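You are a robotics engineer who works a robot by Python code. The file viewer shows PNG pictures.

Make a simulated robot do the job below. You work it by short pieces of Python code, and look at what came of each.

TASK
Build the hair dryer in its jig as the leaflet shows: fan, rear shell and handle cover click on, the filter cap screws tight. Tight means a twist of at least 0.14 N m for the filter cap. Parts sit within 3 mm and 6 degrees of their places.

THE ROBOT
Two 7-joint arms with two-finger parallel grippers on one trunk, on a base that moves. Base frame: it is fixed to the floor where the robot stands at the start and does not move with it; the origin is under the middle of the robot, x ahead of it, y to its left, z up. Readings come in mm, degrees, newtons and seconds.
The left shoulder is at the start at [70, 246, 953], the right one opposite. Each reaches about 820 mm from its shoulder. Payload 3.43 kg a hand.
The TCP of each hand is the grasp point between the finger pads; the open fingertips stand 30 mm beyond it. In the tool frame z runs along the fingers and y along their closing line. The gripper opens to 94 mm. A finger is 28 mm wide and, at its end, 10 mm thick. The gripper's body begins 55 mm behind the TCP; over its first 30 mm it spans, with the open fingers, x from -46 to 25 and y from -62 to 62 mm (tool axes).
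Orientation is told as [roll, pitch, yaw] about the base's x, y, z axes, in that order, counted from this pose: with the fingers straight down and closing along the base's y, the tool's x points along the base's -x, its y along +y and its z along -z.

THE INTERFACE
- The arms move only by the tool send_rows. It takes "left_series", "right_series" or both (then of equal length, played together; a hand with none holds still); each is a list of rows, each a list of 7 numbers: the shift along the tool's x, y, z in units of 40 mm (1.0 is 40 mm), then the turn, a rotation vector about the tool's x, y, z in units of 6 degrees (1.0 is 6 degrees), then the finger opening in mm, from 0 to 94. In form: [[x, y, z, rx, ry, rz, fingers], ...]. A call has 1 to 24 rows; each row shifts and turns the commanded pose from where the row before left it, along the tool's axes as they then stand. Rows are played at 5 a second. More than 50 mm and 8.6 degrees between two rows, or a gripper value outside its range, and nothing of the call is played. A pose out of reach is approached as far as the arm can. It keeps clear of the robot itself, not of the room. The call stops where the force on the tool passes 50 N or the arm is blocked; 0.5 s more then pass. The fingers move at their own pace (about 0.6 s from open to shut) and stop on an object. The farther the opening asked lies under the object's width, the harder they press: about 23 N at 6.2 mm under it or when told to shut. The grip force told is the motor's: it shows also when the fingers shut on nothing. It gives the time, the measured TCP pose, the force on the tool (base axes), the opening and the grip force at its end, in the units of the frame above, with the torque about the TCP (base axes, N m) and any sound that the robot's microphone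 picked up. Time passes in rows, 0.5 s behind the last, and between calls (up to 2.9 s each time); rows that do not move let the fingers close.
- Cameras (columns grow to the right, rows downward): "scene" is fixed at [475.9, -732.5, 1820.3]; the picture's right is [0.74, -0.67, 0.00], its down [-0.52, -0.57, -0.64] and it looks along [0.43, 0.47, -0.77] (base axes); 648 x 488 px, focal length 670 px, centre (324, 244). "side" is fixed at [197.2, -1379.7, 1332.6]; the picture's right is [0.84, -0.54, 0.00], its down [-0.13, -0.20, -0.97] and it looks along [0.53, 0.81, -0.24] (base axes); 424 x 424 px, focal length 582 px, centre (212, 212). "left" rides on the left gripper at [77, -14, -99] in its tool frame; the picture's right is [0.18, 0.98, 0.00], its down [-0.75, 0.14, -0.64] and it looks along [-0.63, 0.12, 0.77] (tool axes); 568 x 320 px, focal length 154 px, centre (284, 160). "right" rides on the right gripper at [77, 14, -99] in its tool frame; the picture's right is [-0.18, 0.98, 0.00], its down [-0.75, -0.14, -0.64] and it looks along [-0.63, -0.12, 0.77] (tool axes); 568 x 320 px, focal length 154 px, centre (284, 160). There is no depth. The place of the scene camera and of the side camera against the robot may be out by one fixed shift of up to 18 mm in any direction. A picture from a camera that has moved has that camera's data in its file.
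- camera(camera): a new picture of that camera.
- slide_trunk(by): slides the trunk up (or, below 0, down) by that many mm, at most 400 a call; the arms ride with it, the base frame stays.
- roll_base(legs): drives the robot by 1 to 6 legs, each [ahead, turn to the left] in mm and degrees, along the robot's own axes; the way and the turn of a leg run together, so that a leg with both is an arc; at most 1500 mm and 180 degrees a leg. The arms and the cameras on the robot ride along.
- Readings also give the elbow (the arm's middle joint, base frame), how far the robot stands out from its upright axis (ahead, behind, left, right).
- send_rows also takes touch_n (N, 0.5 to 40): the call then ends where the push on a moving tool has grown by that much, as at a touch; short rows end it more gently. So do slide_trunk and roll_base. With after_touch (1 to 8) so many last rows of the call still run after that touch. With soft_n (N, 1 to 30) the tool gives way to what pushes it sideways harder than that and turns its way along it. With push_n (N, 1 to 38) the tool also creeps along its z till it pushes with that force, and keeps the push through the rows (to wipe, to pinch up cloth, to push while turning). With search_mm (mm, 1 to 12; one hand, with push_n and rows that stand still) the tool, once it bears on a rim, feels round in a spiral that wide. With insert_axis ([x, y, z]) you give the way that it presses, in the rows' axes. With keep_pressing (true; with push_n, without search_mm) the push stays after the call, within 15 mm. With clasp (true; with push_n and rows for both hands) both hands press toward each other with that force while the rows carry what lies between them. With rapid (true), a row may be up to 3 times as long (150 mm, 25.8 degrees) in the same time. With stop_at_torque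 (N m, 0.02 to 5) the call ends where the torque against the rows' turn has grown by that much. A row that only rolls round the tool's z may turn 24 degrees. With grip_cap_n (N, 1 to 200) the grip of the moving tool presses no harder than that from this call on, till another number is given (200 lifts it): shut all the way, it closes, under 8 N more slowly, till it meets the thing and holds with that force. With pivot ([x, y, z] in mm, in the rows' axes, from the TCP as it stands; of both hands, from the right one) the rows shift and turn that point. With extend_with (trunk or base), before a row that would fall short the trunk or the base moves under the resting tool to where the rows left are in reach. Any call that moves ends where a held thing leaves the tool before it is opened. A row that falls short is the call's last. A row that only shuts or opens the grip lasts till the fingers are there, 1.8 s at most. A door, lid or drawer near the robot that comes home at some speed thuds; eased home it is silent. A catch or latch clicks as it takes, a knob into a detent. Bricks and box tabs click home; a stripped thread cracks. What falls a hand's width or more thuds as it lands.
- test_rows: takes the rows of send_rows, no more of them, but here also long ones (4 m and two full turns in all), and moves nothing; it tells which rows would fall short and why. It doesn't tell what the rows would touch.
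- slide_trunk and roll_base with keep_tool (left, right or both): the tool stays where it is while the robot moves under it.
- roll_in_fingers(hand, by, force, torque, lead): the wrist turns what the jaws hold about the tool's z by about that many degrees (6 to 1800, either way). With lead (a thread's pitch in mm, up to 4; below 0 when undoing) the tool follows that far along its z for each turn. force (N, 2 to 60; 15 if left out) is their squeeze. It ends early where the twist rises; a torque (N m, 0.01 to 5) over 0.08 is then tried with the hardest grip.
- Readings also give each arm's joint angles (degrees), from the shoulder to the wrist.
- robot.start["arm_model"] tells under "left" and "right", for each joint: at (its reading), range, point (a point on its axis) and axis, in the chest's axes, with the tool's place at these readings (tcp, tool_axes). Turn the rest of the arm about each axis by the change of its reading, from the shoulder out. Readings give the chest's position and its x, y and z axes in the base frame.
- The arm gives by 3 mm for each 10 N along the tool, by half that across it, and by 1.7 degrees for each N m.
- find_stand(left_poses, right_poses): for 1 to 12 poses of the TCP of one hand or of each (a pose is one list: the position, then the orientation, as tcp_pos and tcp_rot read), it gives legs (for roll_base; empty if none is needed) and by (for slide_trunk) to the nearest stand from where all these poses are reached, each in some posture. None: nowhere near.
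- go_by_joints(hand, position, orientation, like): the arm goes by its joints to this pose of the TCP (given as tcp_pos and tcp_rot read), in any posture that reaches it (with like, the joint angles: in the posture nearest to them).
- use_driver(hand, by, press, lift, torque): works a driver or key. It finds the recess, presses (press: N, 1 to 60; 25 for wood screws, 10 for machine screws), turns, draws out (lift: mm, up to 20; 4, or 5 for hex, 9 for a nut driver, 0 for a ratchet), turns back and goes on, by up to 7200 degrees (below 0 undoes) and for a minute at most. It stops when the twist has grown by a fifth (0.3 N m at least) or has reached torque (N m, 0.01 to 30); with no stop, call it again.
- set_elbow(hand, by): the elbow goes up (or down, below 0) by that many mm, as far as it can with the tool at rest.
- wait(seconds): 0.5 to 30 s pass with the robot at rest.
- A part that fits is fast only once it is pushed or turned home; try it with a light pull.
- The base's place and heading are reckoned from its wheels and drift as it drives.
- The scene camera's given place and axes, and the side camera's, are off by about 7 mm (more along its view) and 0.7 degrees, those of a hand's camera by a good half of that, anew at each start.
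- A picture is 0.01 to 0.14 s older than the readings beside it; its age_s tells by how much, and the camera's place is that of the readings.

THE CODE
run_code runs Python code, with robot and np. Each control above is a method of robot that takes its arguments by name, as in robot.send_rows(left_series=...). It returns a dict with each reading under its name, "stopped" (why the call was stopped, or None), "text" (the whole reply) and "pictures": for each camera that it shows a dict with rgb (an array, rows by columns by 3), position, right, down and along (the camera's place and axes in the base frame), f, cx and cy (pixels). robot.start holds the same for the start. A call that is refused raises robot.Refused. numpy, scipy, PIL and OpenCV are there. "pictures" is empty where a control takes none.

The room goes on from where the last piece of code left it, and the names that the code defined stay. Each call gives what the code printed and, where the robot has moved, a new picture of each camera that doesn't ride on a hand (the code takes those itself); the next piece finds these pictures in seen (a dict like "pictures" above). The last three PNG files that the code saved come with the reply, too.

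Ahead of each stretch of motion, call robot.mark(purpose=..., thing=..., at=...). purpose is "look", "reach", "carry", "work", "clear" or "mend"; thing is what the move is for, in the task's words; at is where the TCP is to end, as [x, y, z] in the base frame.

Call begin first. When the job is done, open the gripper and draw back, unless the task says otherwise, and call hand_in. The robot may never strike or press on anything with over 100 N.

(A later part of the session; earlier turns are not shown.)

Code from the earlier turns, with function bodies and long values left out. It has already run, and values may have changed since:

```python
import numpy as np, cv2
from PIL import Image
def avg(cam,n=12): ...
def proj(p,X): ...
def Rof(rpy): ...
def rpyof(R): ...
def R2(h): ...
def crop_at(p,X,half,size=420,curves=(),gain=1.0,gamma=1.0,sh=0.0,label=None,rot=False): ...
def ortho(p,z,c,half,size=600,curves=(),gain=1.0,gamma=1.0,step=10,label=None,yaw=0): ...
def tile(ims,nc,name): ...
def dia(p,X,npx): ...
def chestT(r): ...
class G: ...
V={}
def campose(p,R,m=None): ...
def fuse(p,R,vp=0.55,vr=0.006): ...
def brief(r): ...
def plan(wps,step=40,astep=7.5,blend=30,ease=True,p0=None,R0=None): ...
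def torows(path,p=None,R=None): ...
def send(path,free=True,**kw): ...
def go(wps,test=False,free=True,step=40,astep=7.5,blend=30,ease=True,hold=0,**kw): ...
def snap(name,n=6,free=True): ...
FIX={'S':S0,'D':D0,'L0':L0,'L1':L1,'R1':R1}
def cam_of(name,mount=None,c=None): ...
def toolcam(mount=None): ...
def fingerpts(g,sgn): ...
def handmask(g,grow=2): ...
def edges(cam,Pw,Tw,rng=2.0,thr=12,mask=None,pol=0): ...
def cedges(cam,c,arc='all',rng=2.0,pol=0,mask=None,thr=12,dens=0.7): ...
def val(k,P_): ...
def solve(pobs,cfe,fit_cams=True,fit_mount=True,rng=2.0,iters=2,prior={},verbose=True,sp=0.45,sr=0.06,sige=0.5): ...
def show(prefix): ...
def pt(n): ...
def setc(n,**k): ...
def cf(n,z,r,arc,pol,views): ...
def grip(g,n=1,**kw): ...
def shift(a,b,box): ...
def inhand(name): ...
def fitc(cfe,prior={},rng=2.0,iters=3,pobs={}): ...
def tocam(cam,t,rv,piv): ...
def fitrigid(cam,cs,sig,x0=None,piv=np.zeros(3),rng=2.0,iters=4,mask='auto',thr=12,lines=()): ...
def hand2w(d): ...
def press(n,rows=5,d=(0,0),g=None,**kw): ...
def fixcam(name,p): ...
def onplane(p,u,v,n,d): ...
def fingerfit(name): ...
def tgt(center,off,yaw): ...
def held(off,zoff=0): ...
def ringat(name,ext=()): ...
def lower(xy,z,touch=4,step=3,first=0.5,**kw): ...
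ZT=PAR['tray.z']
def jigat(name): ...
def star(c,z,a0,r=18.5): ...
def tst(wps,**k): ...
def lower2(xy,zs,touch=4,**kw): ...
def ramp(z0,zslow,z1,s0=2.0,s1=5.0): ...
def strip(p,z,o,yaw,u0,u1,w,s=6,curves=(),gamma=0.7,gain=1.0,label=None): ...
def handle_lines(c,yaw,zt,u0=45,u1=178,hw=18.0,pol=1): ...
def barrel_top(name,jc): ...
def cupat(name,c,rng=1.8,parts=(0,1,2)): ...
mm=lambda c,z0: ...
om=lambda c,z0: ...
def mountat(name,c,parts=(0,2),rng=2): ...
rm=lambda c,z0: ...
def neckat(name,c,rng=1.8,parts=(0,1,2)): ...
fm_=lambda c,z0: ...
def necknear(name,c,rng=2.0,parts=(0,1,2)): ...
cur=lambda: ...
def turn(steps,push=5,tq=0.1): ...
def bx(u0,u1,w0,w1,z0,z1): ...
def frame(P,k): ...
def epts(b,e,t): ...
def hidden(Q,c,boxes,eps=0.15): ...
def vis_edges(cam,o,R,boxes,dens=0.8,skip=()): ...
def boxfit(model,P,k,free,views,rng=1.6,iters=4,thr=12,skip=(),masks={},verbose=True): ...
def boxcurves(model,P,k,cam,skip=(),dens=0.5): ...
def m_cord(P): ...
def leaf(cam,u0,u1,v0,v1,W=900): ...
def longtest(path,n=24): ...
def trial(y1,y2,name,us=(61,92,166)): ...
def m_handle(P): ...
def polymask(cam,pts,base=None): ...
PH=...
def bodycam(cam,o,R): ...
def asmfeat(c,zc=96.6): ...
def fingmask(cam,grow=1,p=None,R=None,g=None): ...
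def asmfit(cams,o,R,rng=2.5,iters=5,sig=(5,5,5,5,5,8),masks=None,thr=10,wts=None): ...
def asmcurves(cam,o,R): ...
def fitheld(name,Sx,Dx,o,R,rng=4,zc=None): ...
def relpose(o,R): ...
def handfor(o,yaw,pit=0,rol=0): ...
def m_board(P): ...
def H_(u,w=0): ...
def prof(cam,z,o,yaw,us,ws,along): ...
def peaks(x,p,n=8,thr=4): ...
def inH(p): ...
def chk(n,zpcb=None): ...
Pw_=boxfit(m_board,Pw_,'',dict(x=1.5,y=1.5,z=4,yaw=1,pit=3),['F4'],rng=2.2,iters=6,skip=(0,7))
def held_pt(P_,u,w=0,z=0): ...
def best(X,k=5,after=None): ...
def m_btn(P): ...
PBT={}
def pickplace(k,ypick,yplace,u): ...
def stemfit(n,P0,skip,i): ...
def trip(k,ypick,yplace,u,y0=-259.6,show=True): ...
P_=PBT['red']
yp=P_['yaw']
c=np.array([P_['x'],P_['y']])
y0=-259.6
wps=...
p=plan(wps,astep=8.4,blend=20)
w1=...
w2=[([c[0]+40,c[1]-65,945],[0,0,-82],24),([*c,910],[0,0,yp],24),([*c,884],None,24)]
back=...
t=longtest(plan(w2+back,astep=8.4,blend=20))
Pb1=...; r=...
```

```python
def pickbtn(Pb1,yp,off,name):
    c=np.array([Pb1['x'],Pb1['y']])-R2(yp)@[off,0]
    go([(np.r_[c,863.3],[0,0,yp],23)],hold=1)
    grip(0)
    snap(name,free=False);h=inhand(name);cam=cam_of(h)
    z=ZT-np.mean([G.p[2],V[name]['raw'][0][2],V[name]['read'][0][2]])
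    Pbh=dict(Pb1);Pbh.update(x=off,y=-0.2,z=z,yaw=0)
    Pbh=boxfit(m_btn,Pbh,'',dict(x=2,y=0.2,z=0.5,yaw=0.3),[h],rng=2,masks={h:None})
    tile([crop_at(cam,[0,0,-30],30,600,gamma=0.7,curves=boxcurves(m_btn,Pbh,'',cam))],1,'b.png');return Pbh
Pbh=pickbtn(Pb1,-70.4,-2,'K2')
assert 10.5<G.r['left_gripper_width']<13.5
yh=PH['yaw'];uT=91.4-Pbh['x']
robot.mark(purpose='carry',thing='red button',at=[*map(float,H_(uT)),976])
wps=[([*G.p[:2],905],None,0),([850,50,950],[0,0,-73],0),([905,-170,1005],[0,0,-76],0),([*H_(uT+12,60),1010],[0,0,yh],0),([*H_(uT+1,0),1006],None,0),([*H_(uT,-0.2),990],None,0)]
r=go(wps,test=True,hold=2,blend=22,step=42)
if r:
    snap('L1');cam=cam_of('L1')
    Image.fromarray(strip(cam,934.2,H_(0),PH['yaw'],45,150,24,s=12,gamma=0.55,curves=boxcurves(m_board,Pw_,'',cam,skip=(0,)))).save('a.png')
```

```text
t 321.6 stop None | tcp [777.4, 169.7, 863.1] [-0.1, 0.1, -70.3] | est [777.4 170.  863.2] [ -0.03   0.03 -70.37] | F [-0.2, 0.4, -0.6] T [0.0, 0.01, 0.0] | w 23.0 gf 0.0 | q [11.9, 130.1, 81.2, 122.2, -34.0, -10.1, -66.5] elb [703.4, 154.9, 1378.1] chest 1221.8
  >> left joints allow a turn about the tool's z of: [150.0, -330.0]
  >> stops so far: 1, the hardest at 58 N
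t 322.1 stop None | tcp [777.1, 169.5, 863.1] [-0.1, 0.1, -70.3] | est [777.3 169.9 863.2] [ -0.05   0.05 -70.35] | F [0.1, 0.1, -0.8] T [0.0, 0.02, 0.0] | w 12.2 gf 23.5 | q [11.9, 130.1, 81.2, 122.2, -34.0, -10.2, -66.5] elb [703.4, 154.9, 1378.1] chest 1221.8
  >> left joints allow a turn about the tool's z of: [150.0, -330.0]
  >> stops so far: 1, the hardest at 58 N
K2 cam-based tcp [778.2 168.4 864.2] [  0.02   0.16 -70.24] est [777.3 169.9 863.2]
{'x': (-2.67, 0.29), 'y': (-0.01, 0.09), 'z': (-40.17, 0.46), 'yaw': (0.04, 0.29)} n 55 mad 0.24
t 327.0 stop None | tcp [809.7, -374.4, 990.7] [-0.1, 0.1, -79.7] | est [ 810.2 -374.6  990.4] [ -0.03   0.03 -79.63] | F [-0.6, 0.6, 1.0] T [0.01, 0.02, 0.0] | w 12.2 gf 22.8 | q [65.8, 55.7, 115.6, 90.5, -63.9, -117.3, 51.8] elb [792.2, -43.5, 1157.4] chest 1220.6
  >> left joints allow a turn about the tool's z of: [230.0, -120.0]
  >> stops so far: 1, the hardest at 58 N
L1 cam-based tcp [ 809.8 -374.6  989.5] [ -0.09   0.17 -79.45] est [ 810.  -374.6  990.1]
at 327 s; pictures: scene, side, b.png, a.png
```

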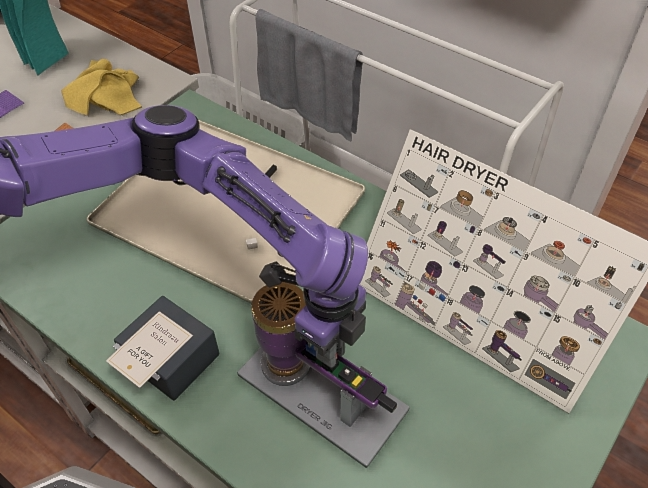

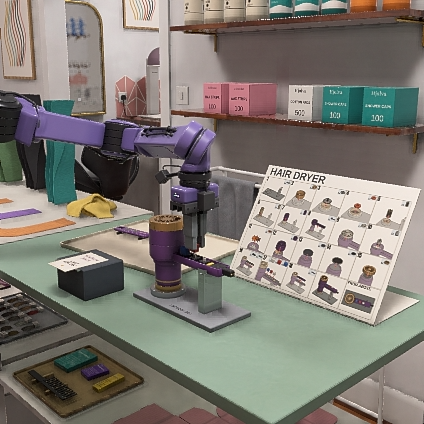

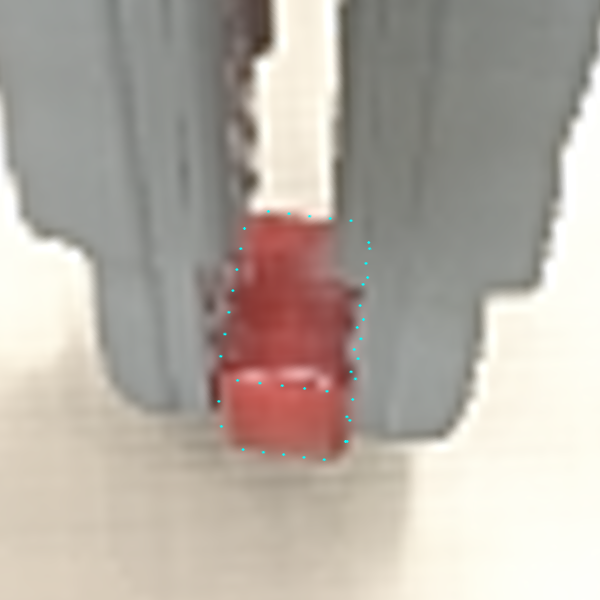

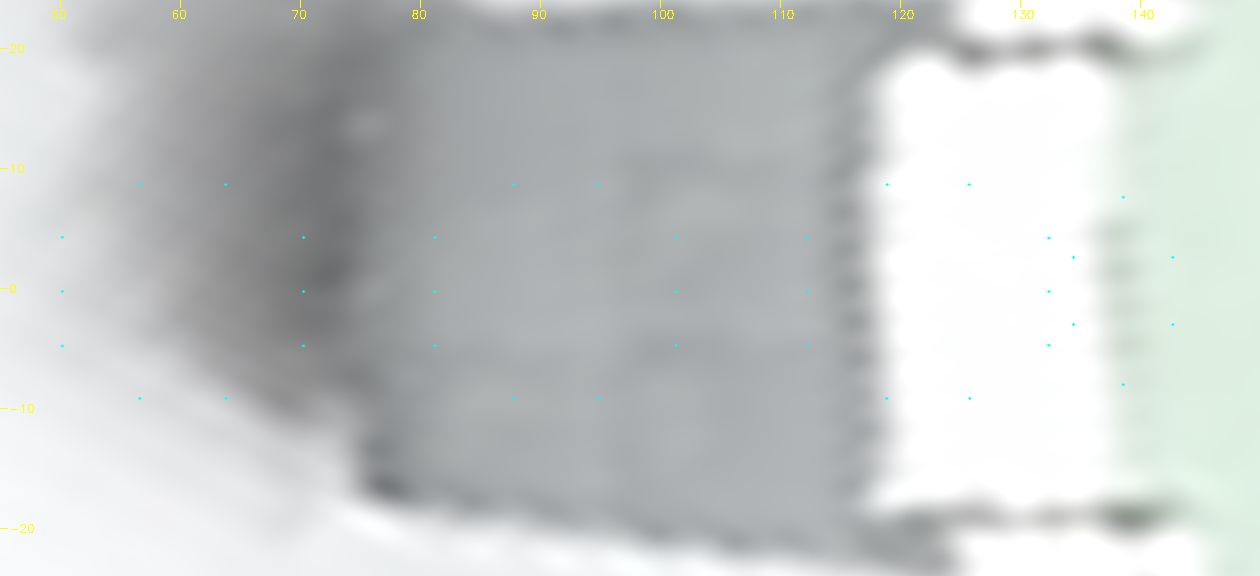

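```python
print(list(FIX))
V['M1']=V.pop('L1');cam=cam_of('M1')
Image.fromarray(np.vstack([strip(cam,934.2,H_(0),PH['yaw'],45,150,24,s=12,gamma=0.55,curves=boxcurves(m_board,Pw_,'',cam,skip=(0,))),strip(cam,934.2,H_(0),PH['yaw'],45,150,24,s=12,gamma=0.45)])).save('a.png')
```

```text
['S', 'D', 'L0', 'L1', 'R1']
at 327 s; pictures: a.png
```

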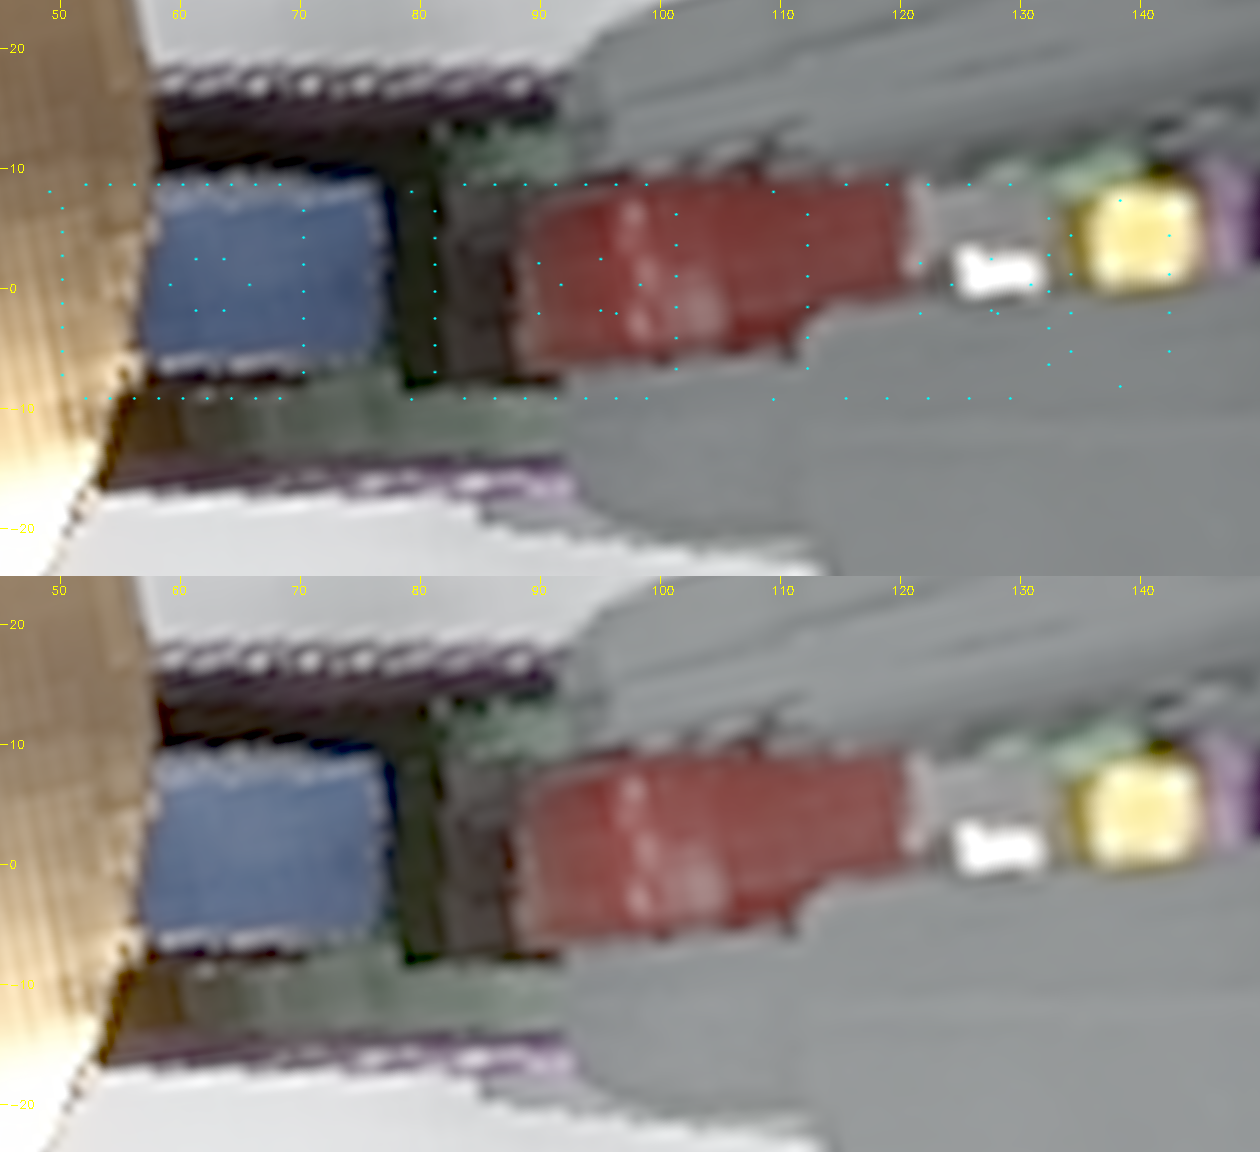

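```python
o=H_(0);ya=PH['yaw']
def redchk(n):
    cam=cam_of(n);ws=np.arange(-23,23,0.1)
    print('walls',peaks(ws,prof(cam,936.8,o,ya,np.arange(60,80,0.5),ws,'w'),n=6))
    print('block2 w',peaks(ws,prof(cam,934.3,o,ya,np.arange(82.5,86,0.3),ws,'w'),n=8))
    print('blue w',peaks(ws,prof(cam,949.5,o,ya,np.arange(58,68,0.5),ws,'w'),n=6))
    uu=np.arange(62,95,0.1);print('block2 u',peaks(uu,prof(cam,934.3,o,ya,uu,np.arange(-6,7,0.5),'u'),n=6,thr=2))
    print('blue u',peaks(uu,prof(cam,950,o,ya,uu,np.arange(-4,4,0.5),'u'),n=5,thr=2))
    uu=np.arange(112,140,0.1);print('stem3 u @941.7',peaks(uu,prof(cam,941.7,o,ya,uu,np.arange(-0.5,1.5,0.3),'u'),n=5,thr=2))
    q=held_pt(Pbh,0);print('button',inH(q).round(2),q[2].round(1))
redchk('M1')
Pt_=boxfit(m_btn,dict(Pbh),'',dict(x=1,y=0.2,z=0.3,yaw=0.3),[inhand('M1')],rng=1.2,masks={'hM1':None})
```

```text
walls [(-18.6, 30), (-17.4, -149), (-6.8, 33), (8.7, -34), (15.9, 62), (18.1, 85)]
block2 w [(-19.9, -27), (-17.9, -84), (-16.8, 81), (-15.6, -103), (-13.5, 22), (-8.5, -28), (16.4, 43), (18.5, 84)]
blue w [(-16.9, -164), (-7.3, 56), (6.9, -42), (7.1, -45), (13.7, 67), (15.7, 94)]
block2 u [(76.8, -26), (82.1, 10), (86.5, -3), (88.0, 21), (88.2, 21), (89.6, -6)]
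blue u [(70.5, -33), (80.7, 23), (80.9, 23), (88.9, 14), (89.3, 17)]
stem3 u @941.7 [(119.6, 141), (119.9, 136), (125.8, -108), (126.1, -111), (130.6, 81)]
button [90.86 -1.01] 949.9
{'x': (-2.98, 0.2), 'y': (0.04, 0.09), 'z': (-40.16, 0.29), 'yaw': (0.12, 0.29)} n 55 mad 0.24
at 327 s; pictures: none, as the robot has not moved
```

```python
Pbh['x']=-2.8
xy=G.p[:2]+R2(PH['yaw'])@[1.2,1.3];Rg=G.R.copy()
r=send([(np.r_[xy,z],Rg,0) for z in (988.5,986.3,984.3,982.8,981.6,980.4,979.2,978,977,976,975,974,973)],touch_n=2.5,free=False)
snap('M2',free=False);cam=cam_of('M2')
redchk('M2')
S4=fixcam('S',avg('scene',8));D4=fixcam('D',avg('side',8))
tile([crop_at(cam,[*H_(85),942],30,600,gamma=0.5),crop_at(S4,[*H_(91),940],35,600,gamma=0.6),crop_at(D4,[*H_(85),940],35,600,gamma=0.6)],3,'b.png')
```

```text
t 330.2 stop stopped in row 13 (left hand): the force on the tool changed by as much as was asked; the commanded pose now lies on the row's line, as far along as the tool got | tcp [811.1, -375.1, 977.7] [-0.1, 0.1, -79.7] | est [ 811.1 -375.1  977.7] [ -0.1   0.1 -79.7] | F [0.4, -0.1, 0.8] T [0.02, 0.01, 0.01] | w 12.2 gf 23.6 | q [64.9, 55.4, 114.8, 89.8, -65.8, -114.9, 50.2] elb [792.2, -38.3, 1152.1] chest 1220.6
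  >> left joints allow a turn about the tool's z of: [230.0, -120.0]
  >> stops so far: 1, the hardest at 58 N
  >> stopped in row 13 (left hand): the force on the tool changed by as much as was asked; the commanded pose now lies on the row's line, as far along as the tool got
M2 cam-based tcp [ 810.2 -376.7  977.4] [ -0.02   0.2  -79.5 ] est [ 811.1 -375.1  977.7]
walls [(-18.5, 36), (-17.2, -167), (-6.8, 50), (8.7, -35), (16.3, 64), (18.4, 94)]
block2 w [(-19.3, -67), (-18.8, -50), (-17.5, -37), (-15.5, -36), (-14.4, -15), (16.7, 40), (18.9, 99), (20.3, -15)]
blue w [(-16.6, -191), (-7.2, 86), (-6.2, -55), (7.2, -48), (14.0, 75), (15.9, 99)]
block2 u [(76.2, 5), (77.5, -35), (81.5, -4), (83.0, 13), (84.4, -4), (91.5, -4)]
blue u [(69.6, 9), (70.9, -42), (75.5, 16), (75.9, 14), (77.0, -5)]
stem3 u @941.7 [(120.1, 107), (120.5, 105), (126.1, -103), (126.4, -101), (130.7, 47)]
button [91.38 -0.09] 937.5
at 330 s; pictures: scene, side, b.png
```

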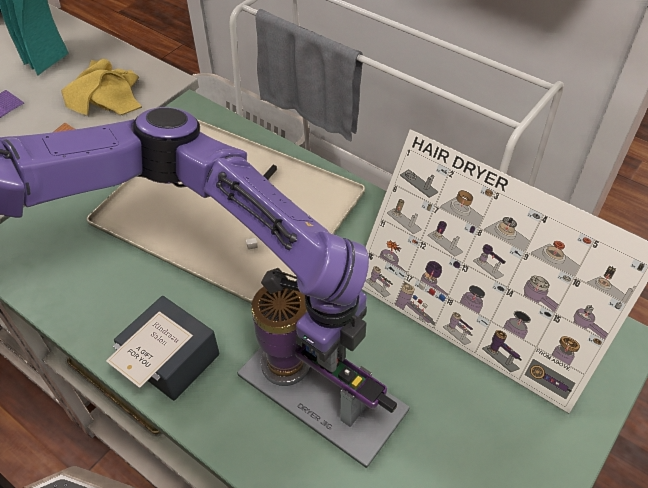

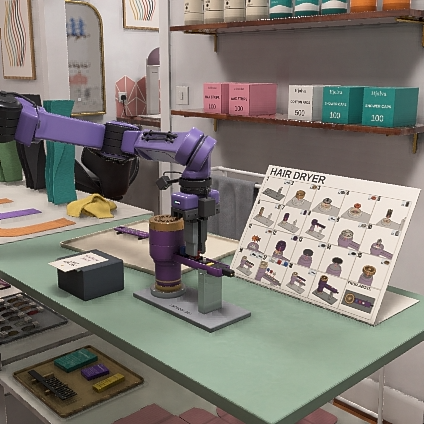

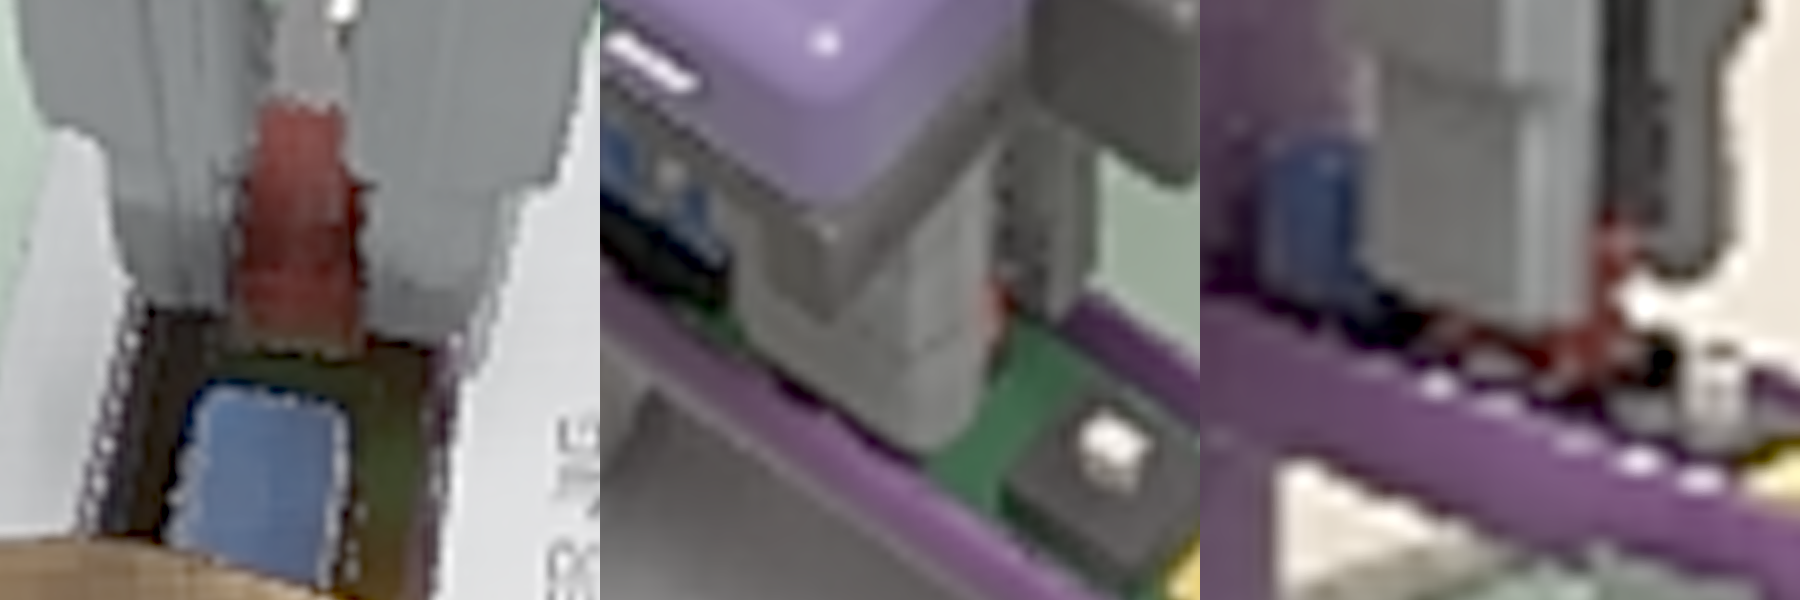

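```python
robot.mark(purpose='work',thing='red button',at=[float(v) for v in G.p])
r=press(5,rows=3,free=False)
robot.mark(purpose='clear',thing='red button',at=[float(v) for v in G.p])
pz=G.p.copy()
send([(G.p+[0,0,1.5],G.R.copy(),24)],free=False);G.p[2]=pz[2]
snap('M3',free=False);cam=cam_of('M3')
c=H_(92,0.3);Pq=dict(Pbh,x=c[0],y=c[1],z=936,yaw=PH['yaw'])
Pq=boxfit(m_btn,Pq,'',dict(x=1,y=1,z=2,yaw=3),['M3'],rng=1.5);print('button',inH([Pq['x'],Pq['y']]),Pq['z'])
D4=fixcam('D',avg('side',8))
tile([crop_at(cam,[*H_(85),942],30,600,gamma=0.5,curves=boxcurves(m_btn,Pq,'',cam)),crop_at(D4,[*H_(85),940],35,600,gamma=0.6)],2,'b.png')
```

```text
t 331.2 stop None | tcp [811.0, -375.2, 977.6] [0.0, 0.0, -79.6] | est [ 811.  -375.2  977.6] [  0.    0.  -79.6] | F [-0.9, 0.6, 5.2] T [-0.01, 0.0, 0.02] | w 12.2 gf 23.4 | q [64.9, 55.4, 114.8, 89.8, -66.0, -114.6, 50.0] elb [792.2, -38.3, 1152.1] chest 1220.7
  >> left joints allow a turn about the tool's z of: [230.0, -120.0]
  >> stops so far: 1, the hardest at 58 N
t 331.9 stop None | tcp [809.6, -374.2, 976.2] [0.0, 0.0, -79.6] | est [ 811.  -375.2  979.1] [  0.    0.  -79.6] | F [-0.4, 0.3, -0.6] T [0.0, 0.02, 0.01] | w 24.2 gf 0.1 | q [64.8, 55.6, 114.7, 90.2, -66.1, -114.3, 50.1] elb [790.3, -38.8, 1153.8] chest 1220.6
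  >> left joints allow a turn about the tool's z of: [230.0, -120.0]
  >> stops so far: 1, the hardest at 58 N
M3 cam-based tcp [ 808.5 -373.2  975.6] [ -0.03   0.01 -79.46] est [ 811.  -375.2  977.6]
{'x': (810.7, 0.18), 'y': (-372.72, 0.51), 'z': (939.65, 0.91), 'yaw': (-78.67, 0.82)} n 58 mad 0.28
button [91.83  0.03] 939.6461044258523
at 332 s; pictures: scene, side, b.png
```

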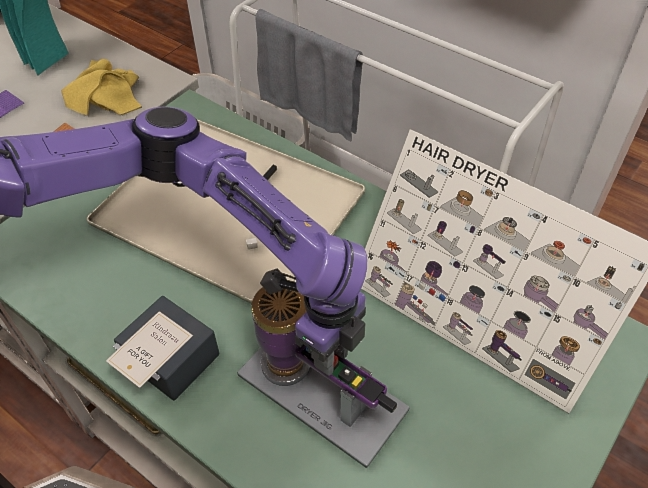

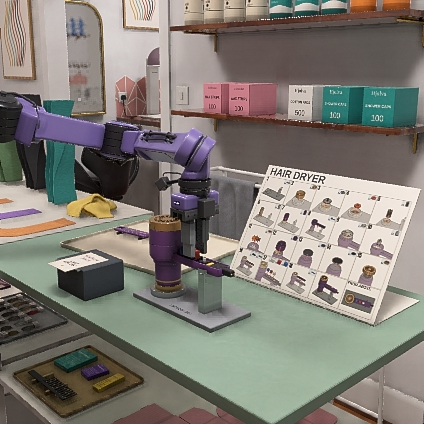

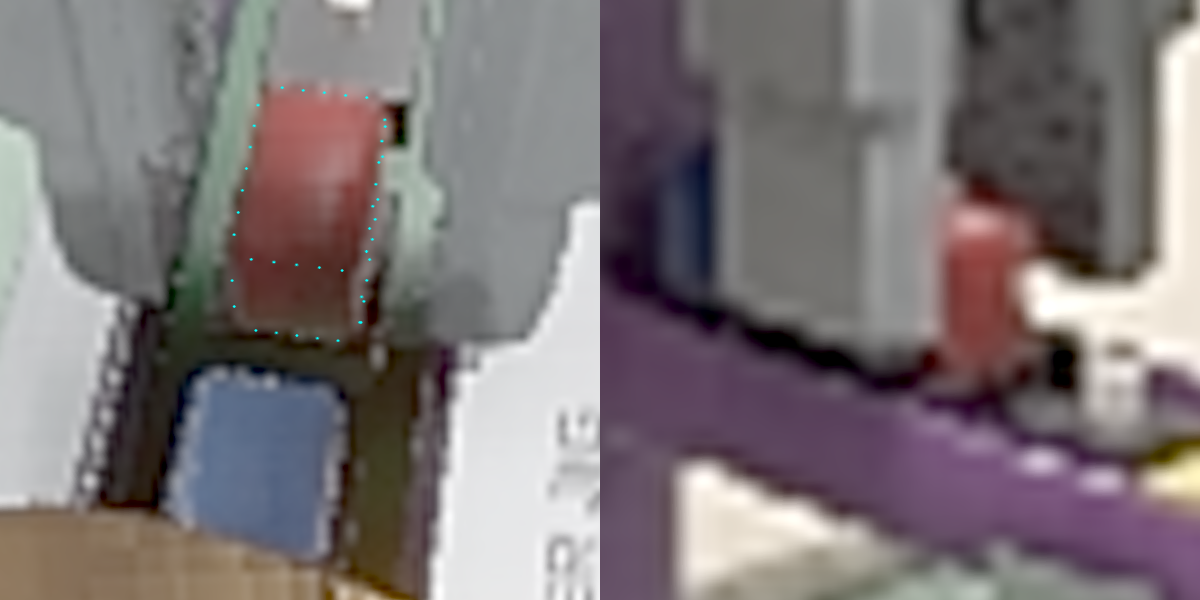

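```python
G.p=np.array([809.6,-374.2,976.2]);G.vp=0.6
P_=PBT['white'];yp=P_['yaw'];c=np.array([P_['x'],P_['y']])+R2(yp)@[2,0]
robot.mark(purpose='reach',thing='white button',at=[*map(float,c),863.3])
wps=[([*G.p[:2],1005],None,24),([*H_(95,55),1014],[0,0,-75],24),([915,-170,990],[0,0,-45],24),([*c,915],[0,0,yp],24),([*c,884],None,24)]
r=go(wps,test=True,hold=2,blend=20,step=42)
if r:
    snap('N1');cam=cam_of('N1')
    Pb1=boxfit(m_btn,P_,'',dict(x=2,y=2,z=0.5,yaw=2),['N1'],rng=2,iters=5,thr=6)
    S4=fixcam('S',avg('scene',8));D4=fixcam('D',avg('side',8))
    tile([crop_at(cam,[*c,835],45,600,gamma=1.8,curves=boxcurves(m_btn,Pb1,'',cam)),crop_at(S4,[*H_(90),940],55,600,gamma=0.6),crop_at(D4,[*H_(90),940],45,600,gamma=0.6)],3,'a.png')
```

```text
t 335.3 stop None | tcp [911.6, -42.1, 883.4] [-0.2, 0.0, -27.2] | est [911.5 -42.3 883.6] [ -0.11  -0.   -27.26] | F [-0.5, -0.6, -0.4] T [0.01, -0.07, 0.01] | w 24.2 gf 0.0 | q [53.0, 107.0, 93.4, 104.8, -69.5, -65.8, 48.9] elb [738.4, 181.3, 1257.1] chest 1223.6
  >> left joints allow a turn about the tool's z of: [220.0, -120.0]
  >> stops so far: 1, the hardest at 58 N
N1 cam-based tcp [911.3 -41.  883.7] [ -0.16  -0.01 -27.08] est [911.4 -41.8 883.6]
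{'x': (910.06, 0.26), 'y': (-41.6, 0.14), 'z': (823.4, 0.47), 'yaw': (-27.25, 0.83)} n 58 mad 0.25
at 335 s; pictures: scene, side, a.png
```

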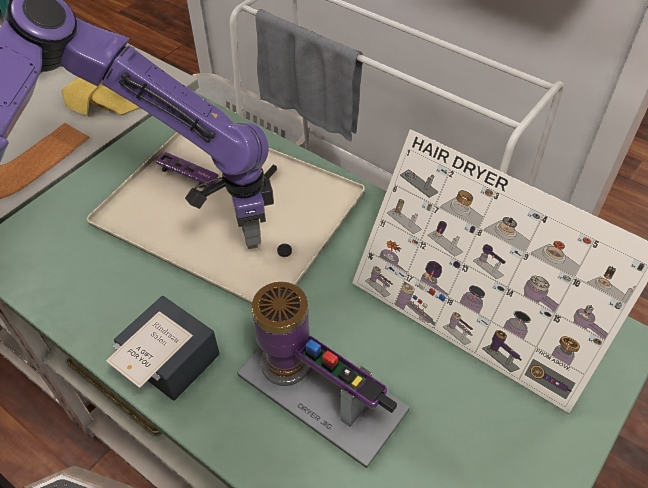

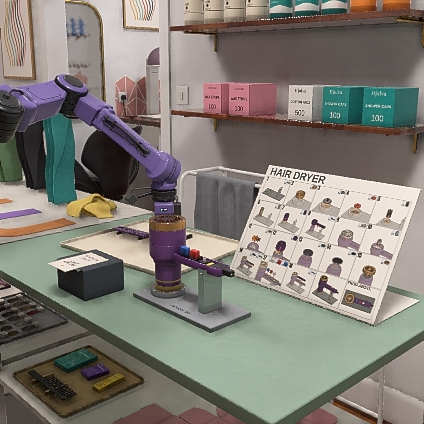

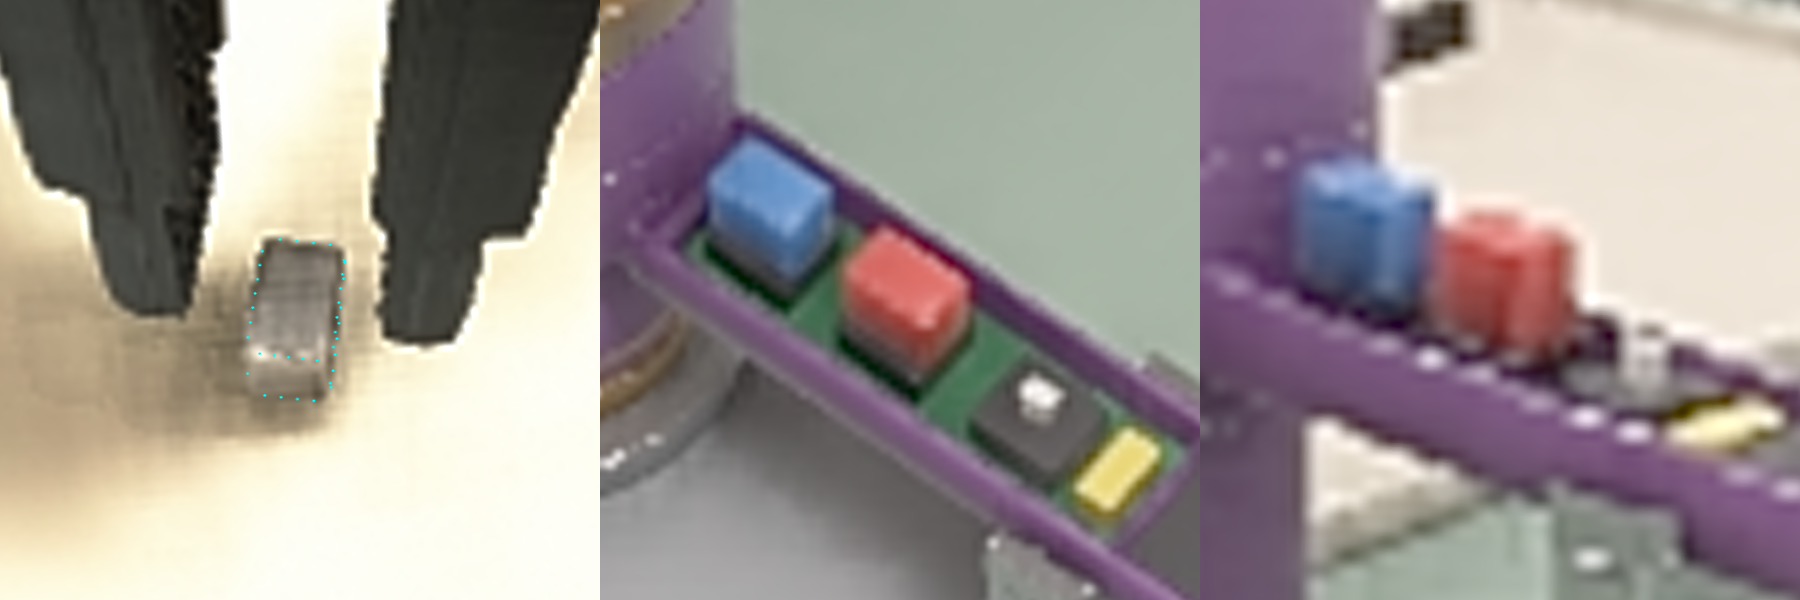

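```python
for k,u in(('blue',60.5),('red',91.6)):
    c=H_(u,0);Pq=dict(PBT[k],x=c[0],y=c[1],z=936,yaw=PH['yaw'])
    Pq=boxfit(m_btn,Pq,'',dict(x=1.5,y=1.5,z=2,yaw=3),[S4,D4],rng=1.3,masks={0:None,1:None});print(k,inH([Pq['x'],Pq['y']]),Pq['z'])
Pbh=pickbtn(Pb1,-27.3,-2,'N2')
assert 10.5<G.r['left_gripper_width']<13.5
yh=PH['yaw'];uT=122.6-Pbh['x']
robot.mark(purpose='carry',thing='white button',at=[*map(float,H_(uT)),976])
wps=[([*G.p[:2],910],None,0),([915,-180,995],[0,0,-48],0),([*H_(uT,60),1010],[0,0,yh+4],0),([*H_(uT,0),1006],[0,0,yh],0),([*H_(uT,0.2),990],None,0)]
r=go(wps,test=True,hold=2,blend=22,step=42)
if r:
    snap('O1');cam=cam_of('O1')
    Image.fromarray(np.vstack([strip(cam,934.2,H_(0),PH['yaw'],35,165,24,s=11,gamma=0.55,curves=boxcurves(m_board,Pw_,'',cam,skip=(0,))),strip(cam,934.2,H_(0),PH['yaw'],35,165,24,s=11,gamma=0.5)])).save('a.png')
```

```text
{'x': (804.27, 0.27), 'y': (-341.85, 0.35), 'z': (936.27, 0.53), 'yaw': (-79.15, 1.49)} n 56 mad 0.17
blue [60.31 -0.73] 936.2683385465123
{'x': (809.91, 0.25), 'y': (-372.82, 0.32), 'z': (936.07, 0.48), 'yaw': (-79.65, 1.53)} n 59 mad 0.2
red [91.78 -0.77] 936.0701450977111
t 336.3 stop None | tcp [911.5, -43.5, 863.6] [0.3, -0.3, -27.2] | est [911.7 -42.8 863.4] [  0.09  -0.09 -27.27] | F [0.0, -0.2, 0.3] T [-0.02, 0.0, 0.01] | w 23.2 gf 0.2 | q [52.4, 104.4, 91.4, 102.9, -71.9, -63.1, 49.0] elb [750.0, 171.8, 1251.4] chest 1223.5
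  >> left joints allow a turn about the tool's z of: [220.0, -120.0]
  >> stops so far: 1, the hardest at 58 N
t 336.8 stop None | tcp [911.6, -43.5, 863.4] [0.3, -0.3, -27.2] | est [911.7 -43.  863.4] [  0.15  -0.15 -27.25] | F [0.0, -0.2, 0.4] T [0.03, -0.02, 0.0] | w 11.9 gf 23.0 | q [52.4, 104.5, 91.4, 103.0, -71.9, -63.0, 49.0] elb [750.0, 171.8, 1251.4] chest 1223.5
  >> left joints allow a turn about the tool's z of: [220.0, -120.0]
  >> stops so far: 1, the hardest at 58 N
N2 cam-based tcp [911.  -43.5 862.8] [  0.22  -0.15 -27.08] est [911.7 -43.  863.4]
{'x': (-2.65, 0.3), 'y': (-0.03, 0.11), 'z': (-39.96, 0.46), 'yaw': (-0.02, 0.29)} n 45 mad 0.35
t 340.3 stop None | tcp [817.3, -407.3, 988.8] [0.0, 0.2, -79.5] | est [ 817.1 -406.4  989.4] [ -0.     0.05 -79.57] | F [0.1, 0.6, -0.3] T [0.03, -0.01, 0.0] | w 11.9 gf 23.0 | q [68.4, 49.3, 114.4, 81.6, -65.4, -117.6, 49.3] elb [785.9, -71.7, 1152.1] chest 1221.7
  >> left joints allow a turn about the tool's z of: [230.0, -130.0]
  >> stops so far: 1, the hardest at 58 N
O1 cam-based tcp [ 816.7 -405.7  988.4] [ -0.08   0.21 -79.59] est [ 817.  -406.2  989.1]
at 340 s; pictures: scene, side, b.png, a.png
```

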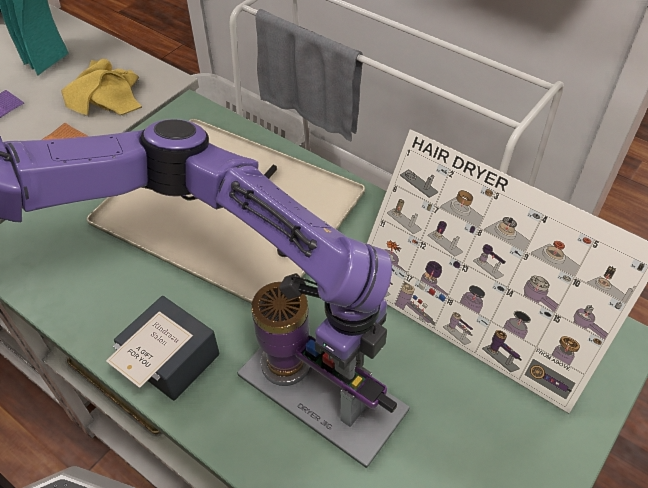

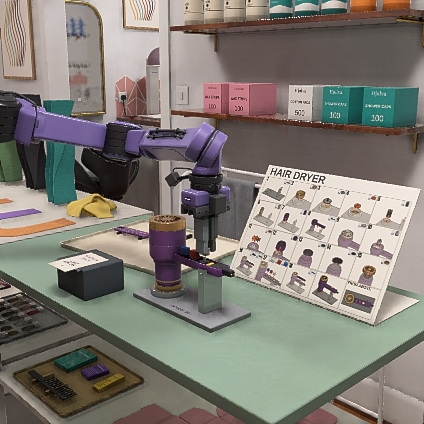

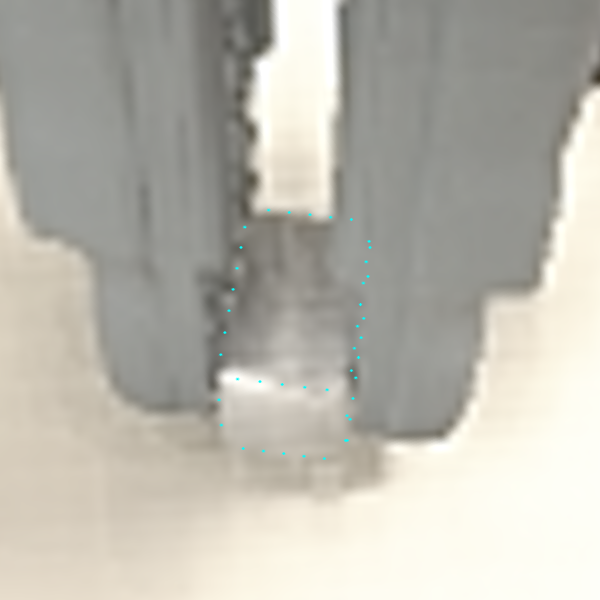

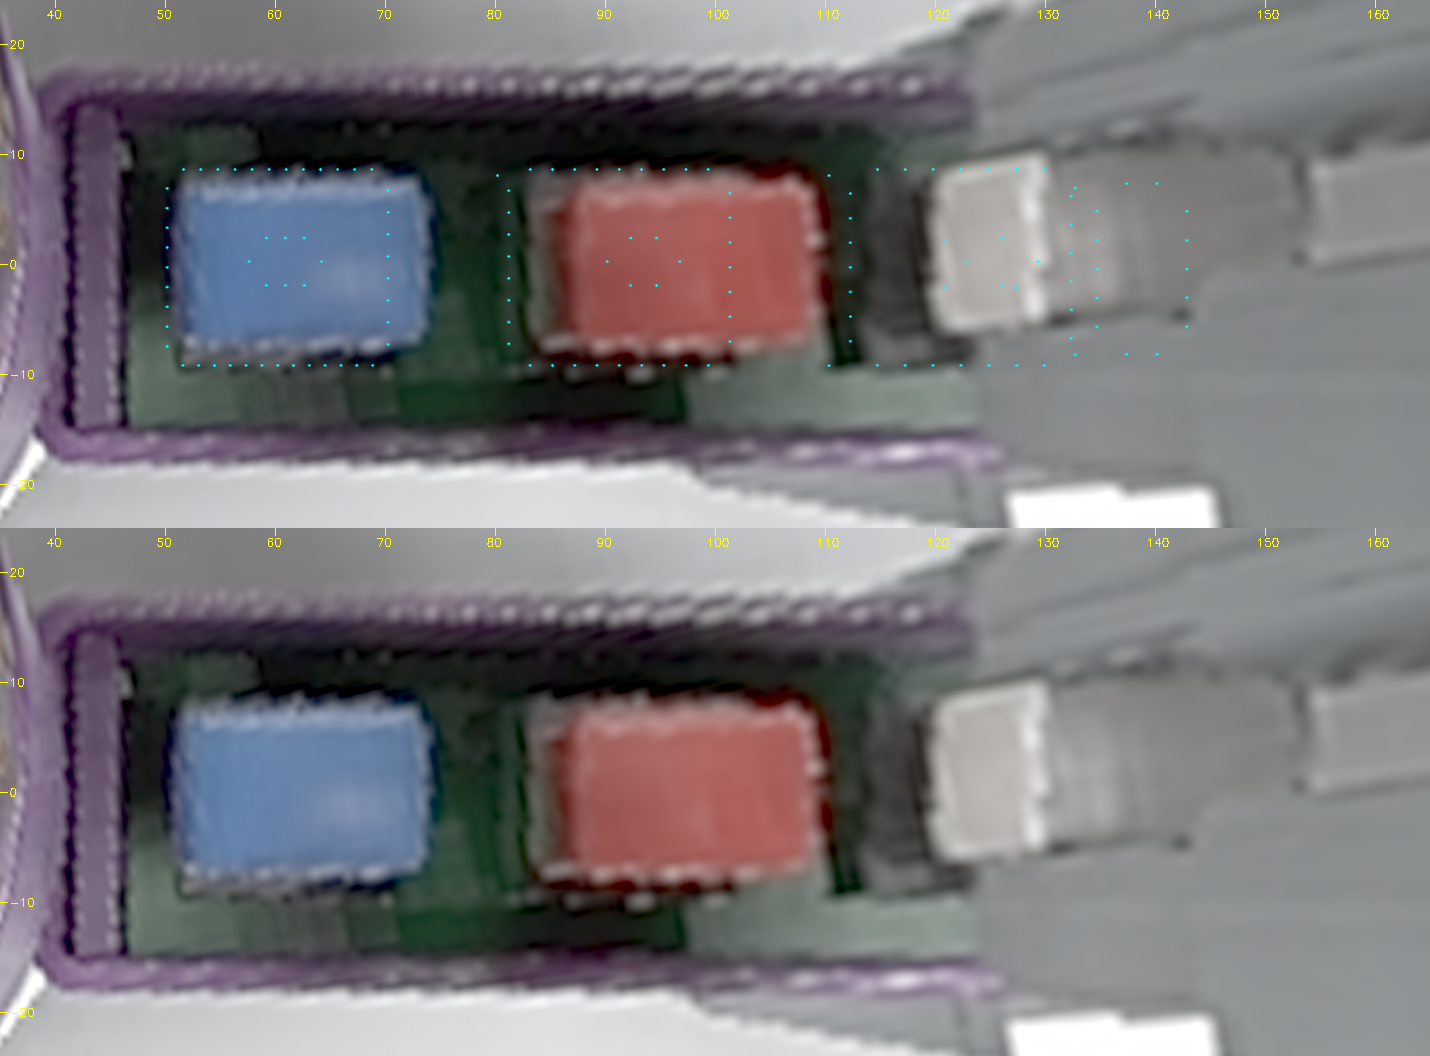

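```python
def whchk(n):
    cam=cam_of(n);ws=np.arange(-23,23,0.1)
    print('walls',peaks(ws,prof(cam,936.8,o,ya,np.arange(75,95,0.5),ws,'w'),n=6))
    print('block3 w',peaks(ws,prof(cam,934.3,o,ya,np.arange(114,118,0.3),ws,'w'),n=8))
    uu=np.arange(105,125,0.1);print('block3 u',peaks(uu,prof(cam,934.3,o,ya,uu,np.arange(-8,6,0.5),'u'),n=6,thr=2))
    for k,u in(('blue',60.7),('red',92)):
        c=H_(u,-0.3);Pq=dict(PBT[k],x=c[0],y=c[1],z=936.2,yaw=PH['yaw'])
        Pq=boxfit(m_btn,Pq,'',dict(x=1.5,y=1.5,z=0.4,yaw=3),[n],rng=1.5,verbose=False);print(k,inH([Pq['x'],Pq['y']]).round(2),round(Pq['z'],1),round(Pq['yaw'],1))
    q=held_pt(Pbh,0);print('button',inH(q).round(2),q[2].round(1))
whchk('O1')
Pt_=boxfit(m_btn,dict(Pbh),'',dict(x=1,y=0.2,z=0.3,yaw=0.3),[inhand('O1')],rng=1.2,masks={'hO1':None})
```

```text
walls [(-19.3, 34), (-18.1, -165), (-8.0, 32), (15.2, 65), (16.3, -27), (17.4, 53)]
block3 w [(-18.9, -36), (-17.8, 100), (-16.5, -126), (-14.6, 40), (-10.1, -44), (15.6, 43), (18.1, 55), (19.9, 43)]
block3 u [(107.9, 11), (109.5, -47), (113.9, 10), (119.6, 59), (119.9, 67), (120.1, 63)]
blue [60.22 -1.52] 936.5 -81.6
red [92.51 -1.96] 936.4 -78.8
button [123.14   0.12] 949.2
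{'x': (-2.17, 0.21), 'y': (-0.12, 0.09), 'z': (-39.88, 0.29), 'yaw': (0.02, 0.29)} n 54 mad 0.29
at 340 s; pictures: none, as the robot has not moved
```

```python
Pbh['x']=-2.4
xy=G.p[:2]+R2(PH['yaw'])@[0.1,-1.15];Rg=G.R.copy()
r=send([(np.r_[xy,z],Rg,0) for z in (987.7,985.8,984,982.8,981.6,980.4,979.2,978,977,976,975,974,973)],touch_n=2.5,free=False)
snap('O2',free=False);cam=cam_of('O2')
whchk('O2')
D4=fixcam('D',avg('side',8))
tile([crop_at(cam,[*H_(112),942],30,600,gamma=0.5),crop_at(D4,[*H_(112),940],35,600,gamma=0.6)],2,'b.png')
```

```text
t 343.6 stop stopped in row 13 (left hand): the force on the tool changed by as much as was asked; the commanded pose now lies on the row's line, as far along as the tool got | tcp [815.5, -407.7, 976.3] [-0.1, 0.2, -79.7] | est [ 815.5 -407.7  976.3] [ -0.1   0.2 -79.7] | F [-0.6, -0.2, 1.5] T [-0.01, -0.06, 0.02] | w 11.9 gf 23.5 | q [67.6, 48.9, 113.5, 81.1, -67.0, -115.2, 48.0] elb [780.2, -73.5, 1150.5] chest 1221.6
  >> left joints allow a turn about the tool's z of: [220.0, -130.0]
  >> stops so far: 1, the hardest at 58 N
  >> stopped in row 13 (left hand): the force on the tool changed by as much as was asked; the commanded pose now lies on the row's line, as far along as the tool got
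O2 cam-based tcp [ 816.9 -407.   976.3] [  0.09   0.26 -79.55] est [ 815.5 -407.7  976.3]
walls [(-19.9, 37), (-18.7, -175), (-8.4, 34), (14.8, 75), (15.8, -37), (16.8, 73)]
block3 w [(-19.2, -27), (-17.1, -38), (-8.3, 32), (4.1, 30), (5.4, -53), (15.1, 54), (17.3, 74), (19.0, 33)]
block3 u [(110.2, -46), (114.9, 30), (118.1, 20), (122.7, 46), (124.1, -56), (124.3, -54)]
blue [60.47 -1.57] 936.7 -81.2
red [92.82 -1.58] 936.7 -81.5
button [124.56  -1.67] 936.4
at 344 s; pictures: scene, side, b.png
```

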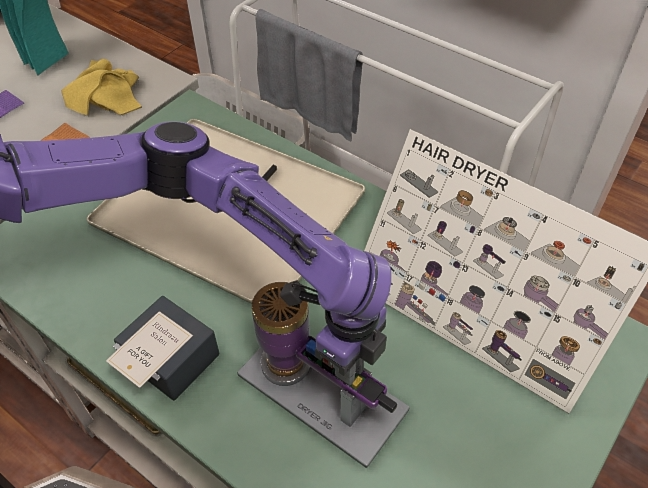

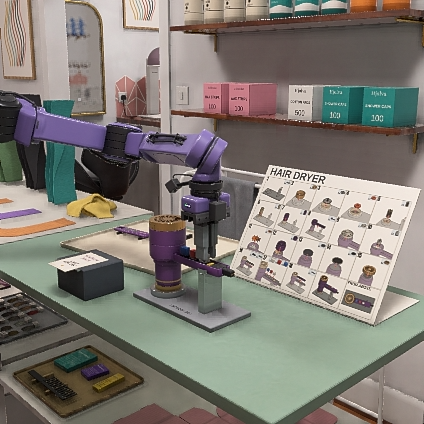

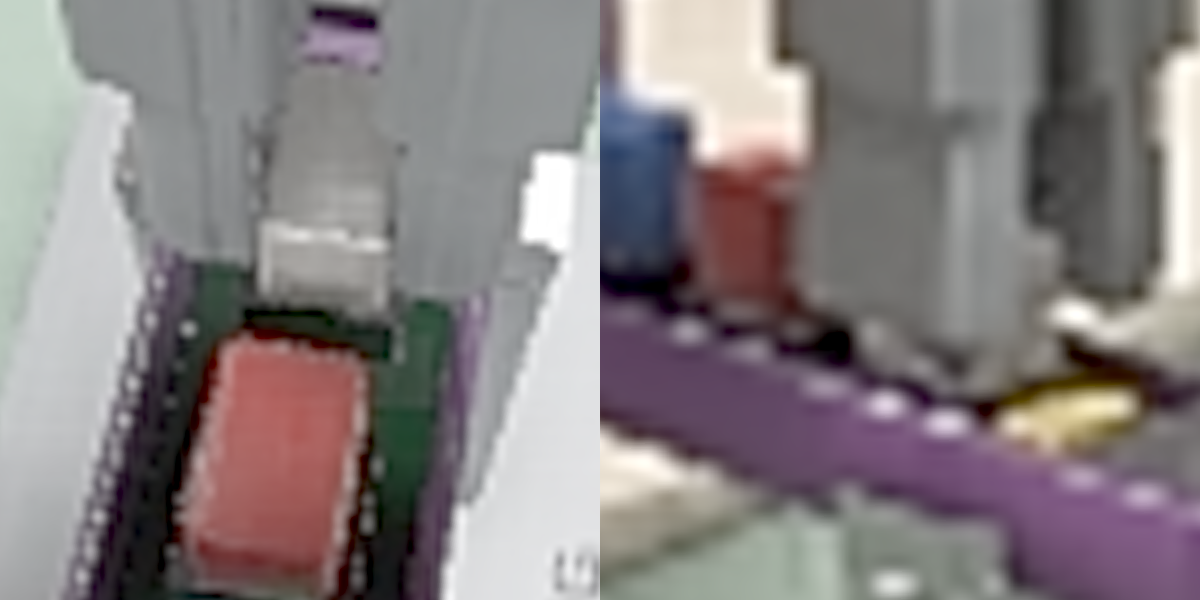

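```python
robot.mark(purpose='clear',thing='white button',at=[float(v) for v in G.p])
send([(G.p.copy(),G.R.copy(),24)],free=False)
snap('O3',free=False)
def bestbox(X,ext,yaw,k=6):
    sc=[]
    for n in V:
        if (n.startswith('h') and n[1:] in V) or n=='tool' or n in FIX: continue
        cam=cam_of(n);Q=np.array(X,float)+np.array([np.r_[R2(yaw)@[a,b],c] for a in np.linspace(-ext[0],ext[0],5) for b in(-ext[1],ext[1]) for c in(-ext[2],ext[2])])
        if ((Q-cam['position'])@cam['along']).min()<20: continue
        uv=proj(cam,Q);m=handmask(cam['g'],0);ok=np.array([0<=u<568 and 0<=v<320 and not m[int(v),int(u)] for u,v in uv])
        if ok.mean()>0.75: sc.append((cv2.contourArea(cv2.convexHull(uv[ok].astype(np.float32))),n))
    sc.sort(reverse=True);return [n for _,n in sc[:k]]
b=bestbox([933,206,836],(68,18,5),-71,12);print(b,[cam_of(n)['position'].round(0) for n in b])
tile([crop_at(cam_of(n),[933,206,836],80,450,gamma=0.7,label=n) for n in b],4,'a.png')
```

```text
t 344.2 stop None | tcp [815.6, -407.8, 976.0] [-0.1, 0.2, -79.7] | est [ 815.5 -407.7  976.3] [ -0.1   0.2 -79.7] | F [0.4, 0.0, -0.3] T [-0.03, 0.0, -0.03] | w 23.9 gf 0.0 | q [67.6, 48.9, 113.5, 81.1, -67.1, -115.2, 48.0] elb [780.2, -73.5, 1150.5] chest 1221.7
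  >> left joints allow a turn about the tool's z of: [220.0, -130.0]
  >> stops so far: 1, the hardest at 58 N
O3 cam-based tcp [ 816.9 -407.1  976. ] [  0.08   0.27 -79.56] est [ 815.5 -407.7  976.3]
['u2', 'g2', 'o2', 'u1', 'e2', 'g1', 'o1', 'e1', 'm1', 'K1', 'C6', 'B6'] [array([828.,  96., 990.]), array([891.,  90., 996.]), array([821., 204., 974.]), array([ 828.,   98., 1018.]), array([743., 202., 962.]), array([ 891.,   92., 1035.]), array([ 818.,  204., 1004.]), array([748., 202., 988.]), array([ 968.,  298., 1025.]), array([738., 243., 987.]), array([ 714., -278., 1125.]), array([ 714., -278., 1127.])]
at 344 s; pictures: scene, side, a.png
```

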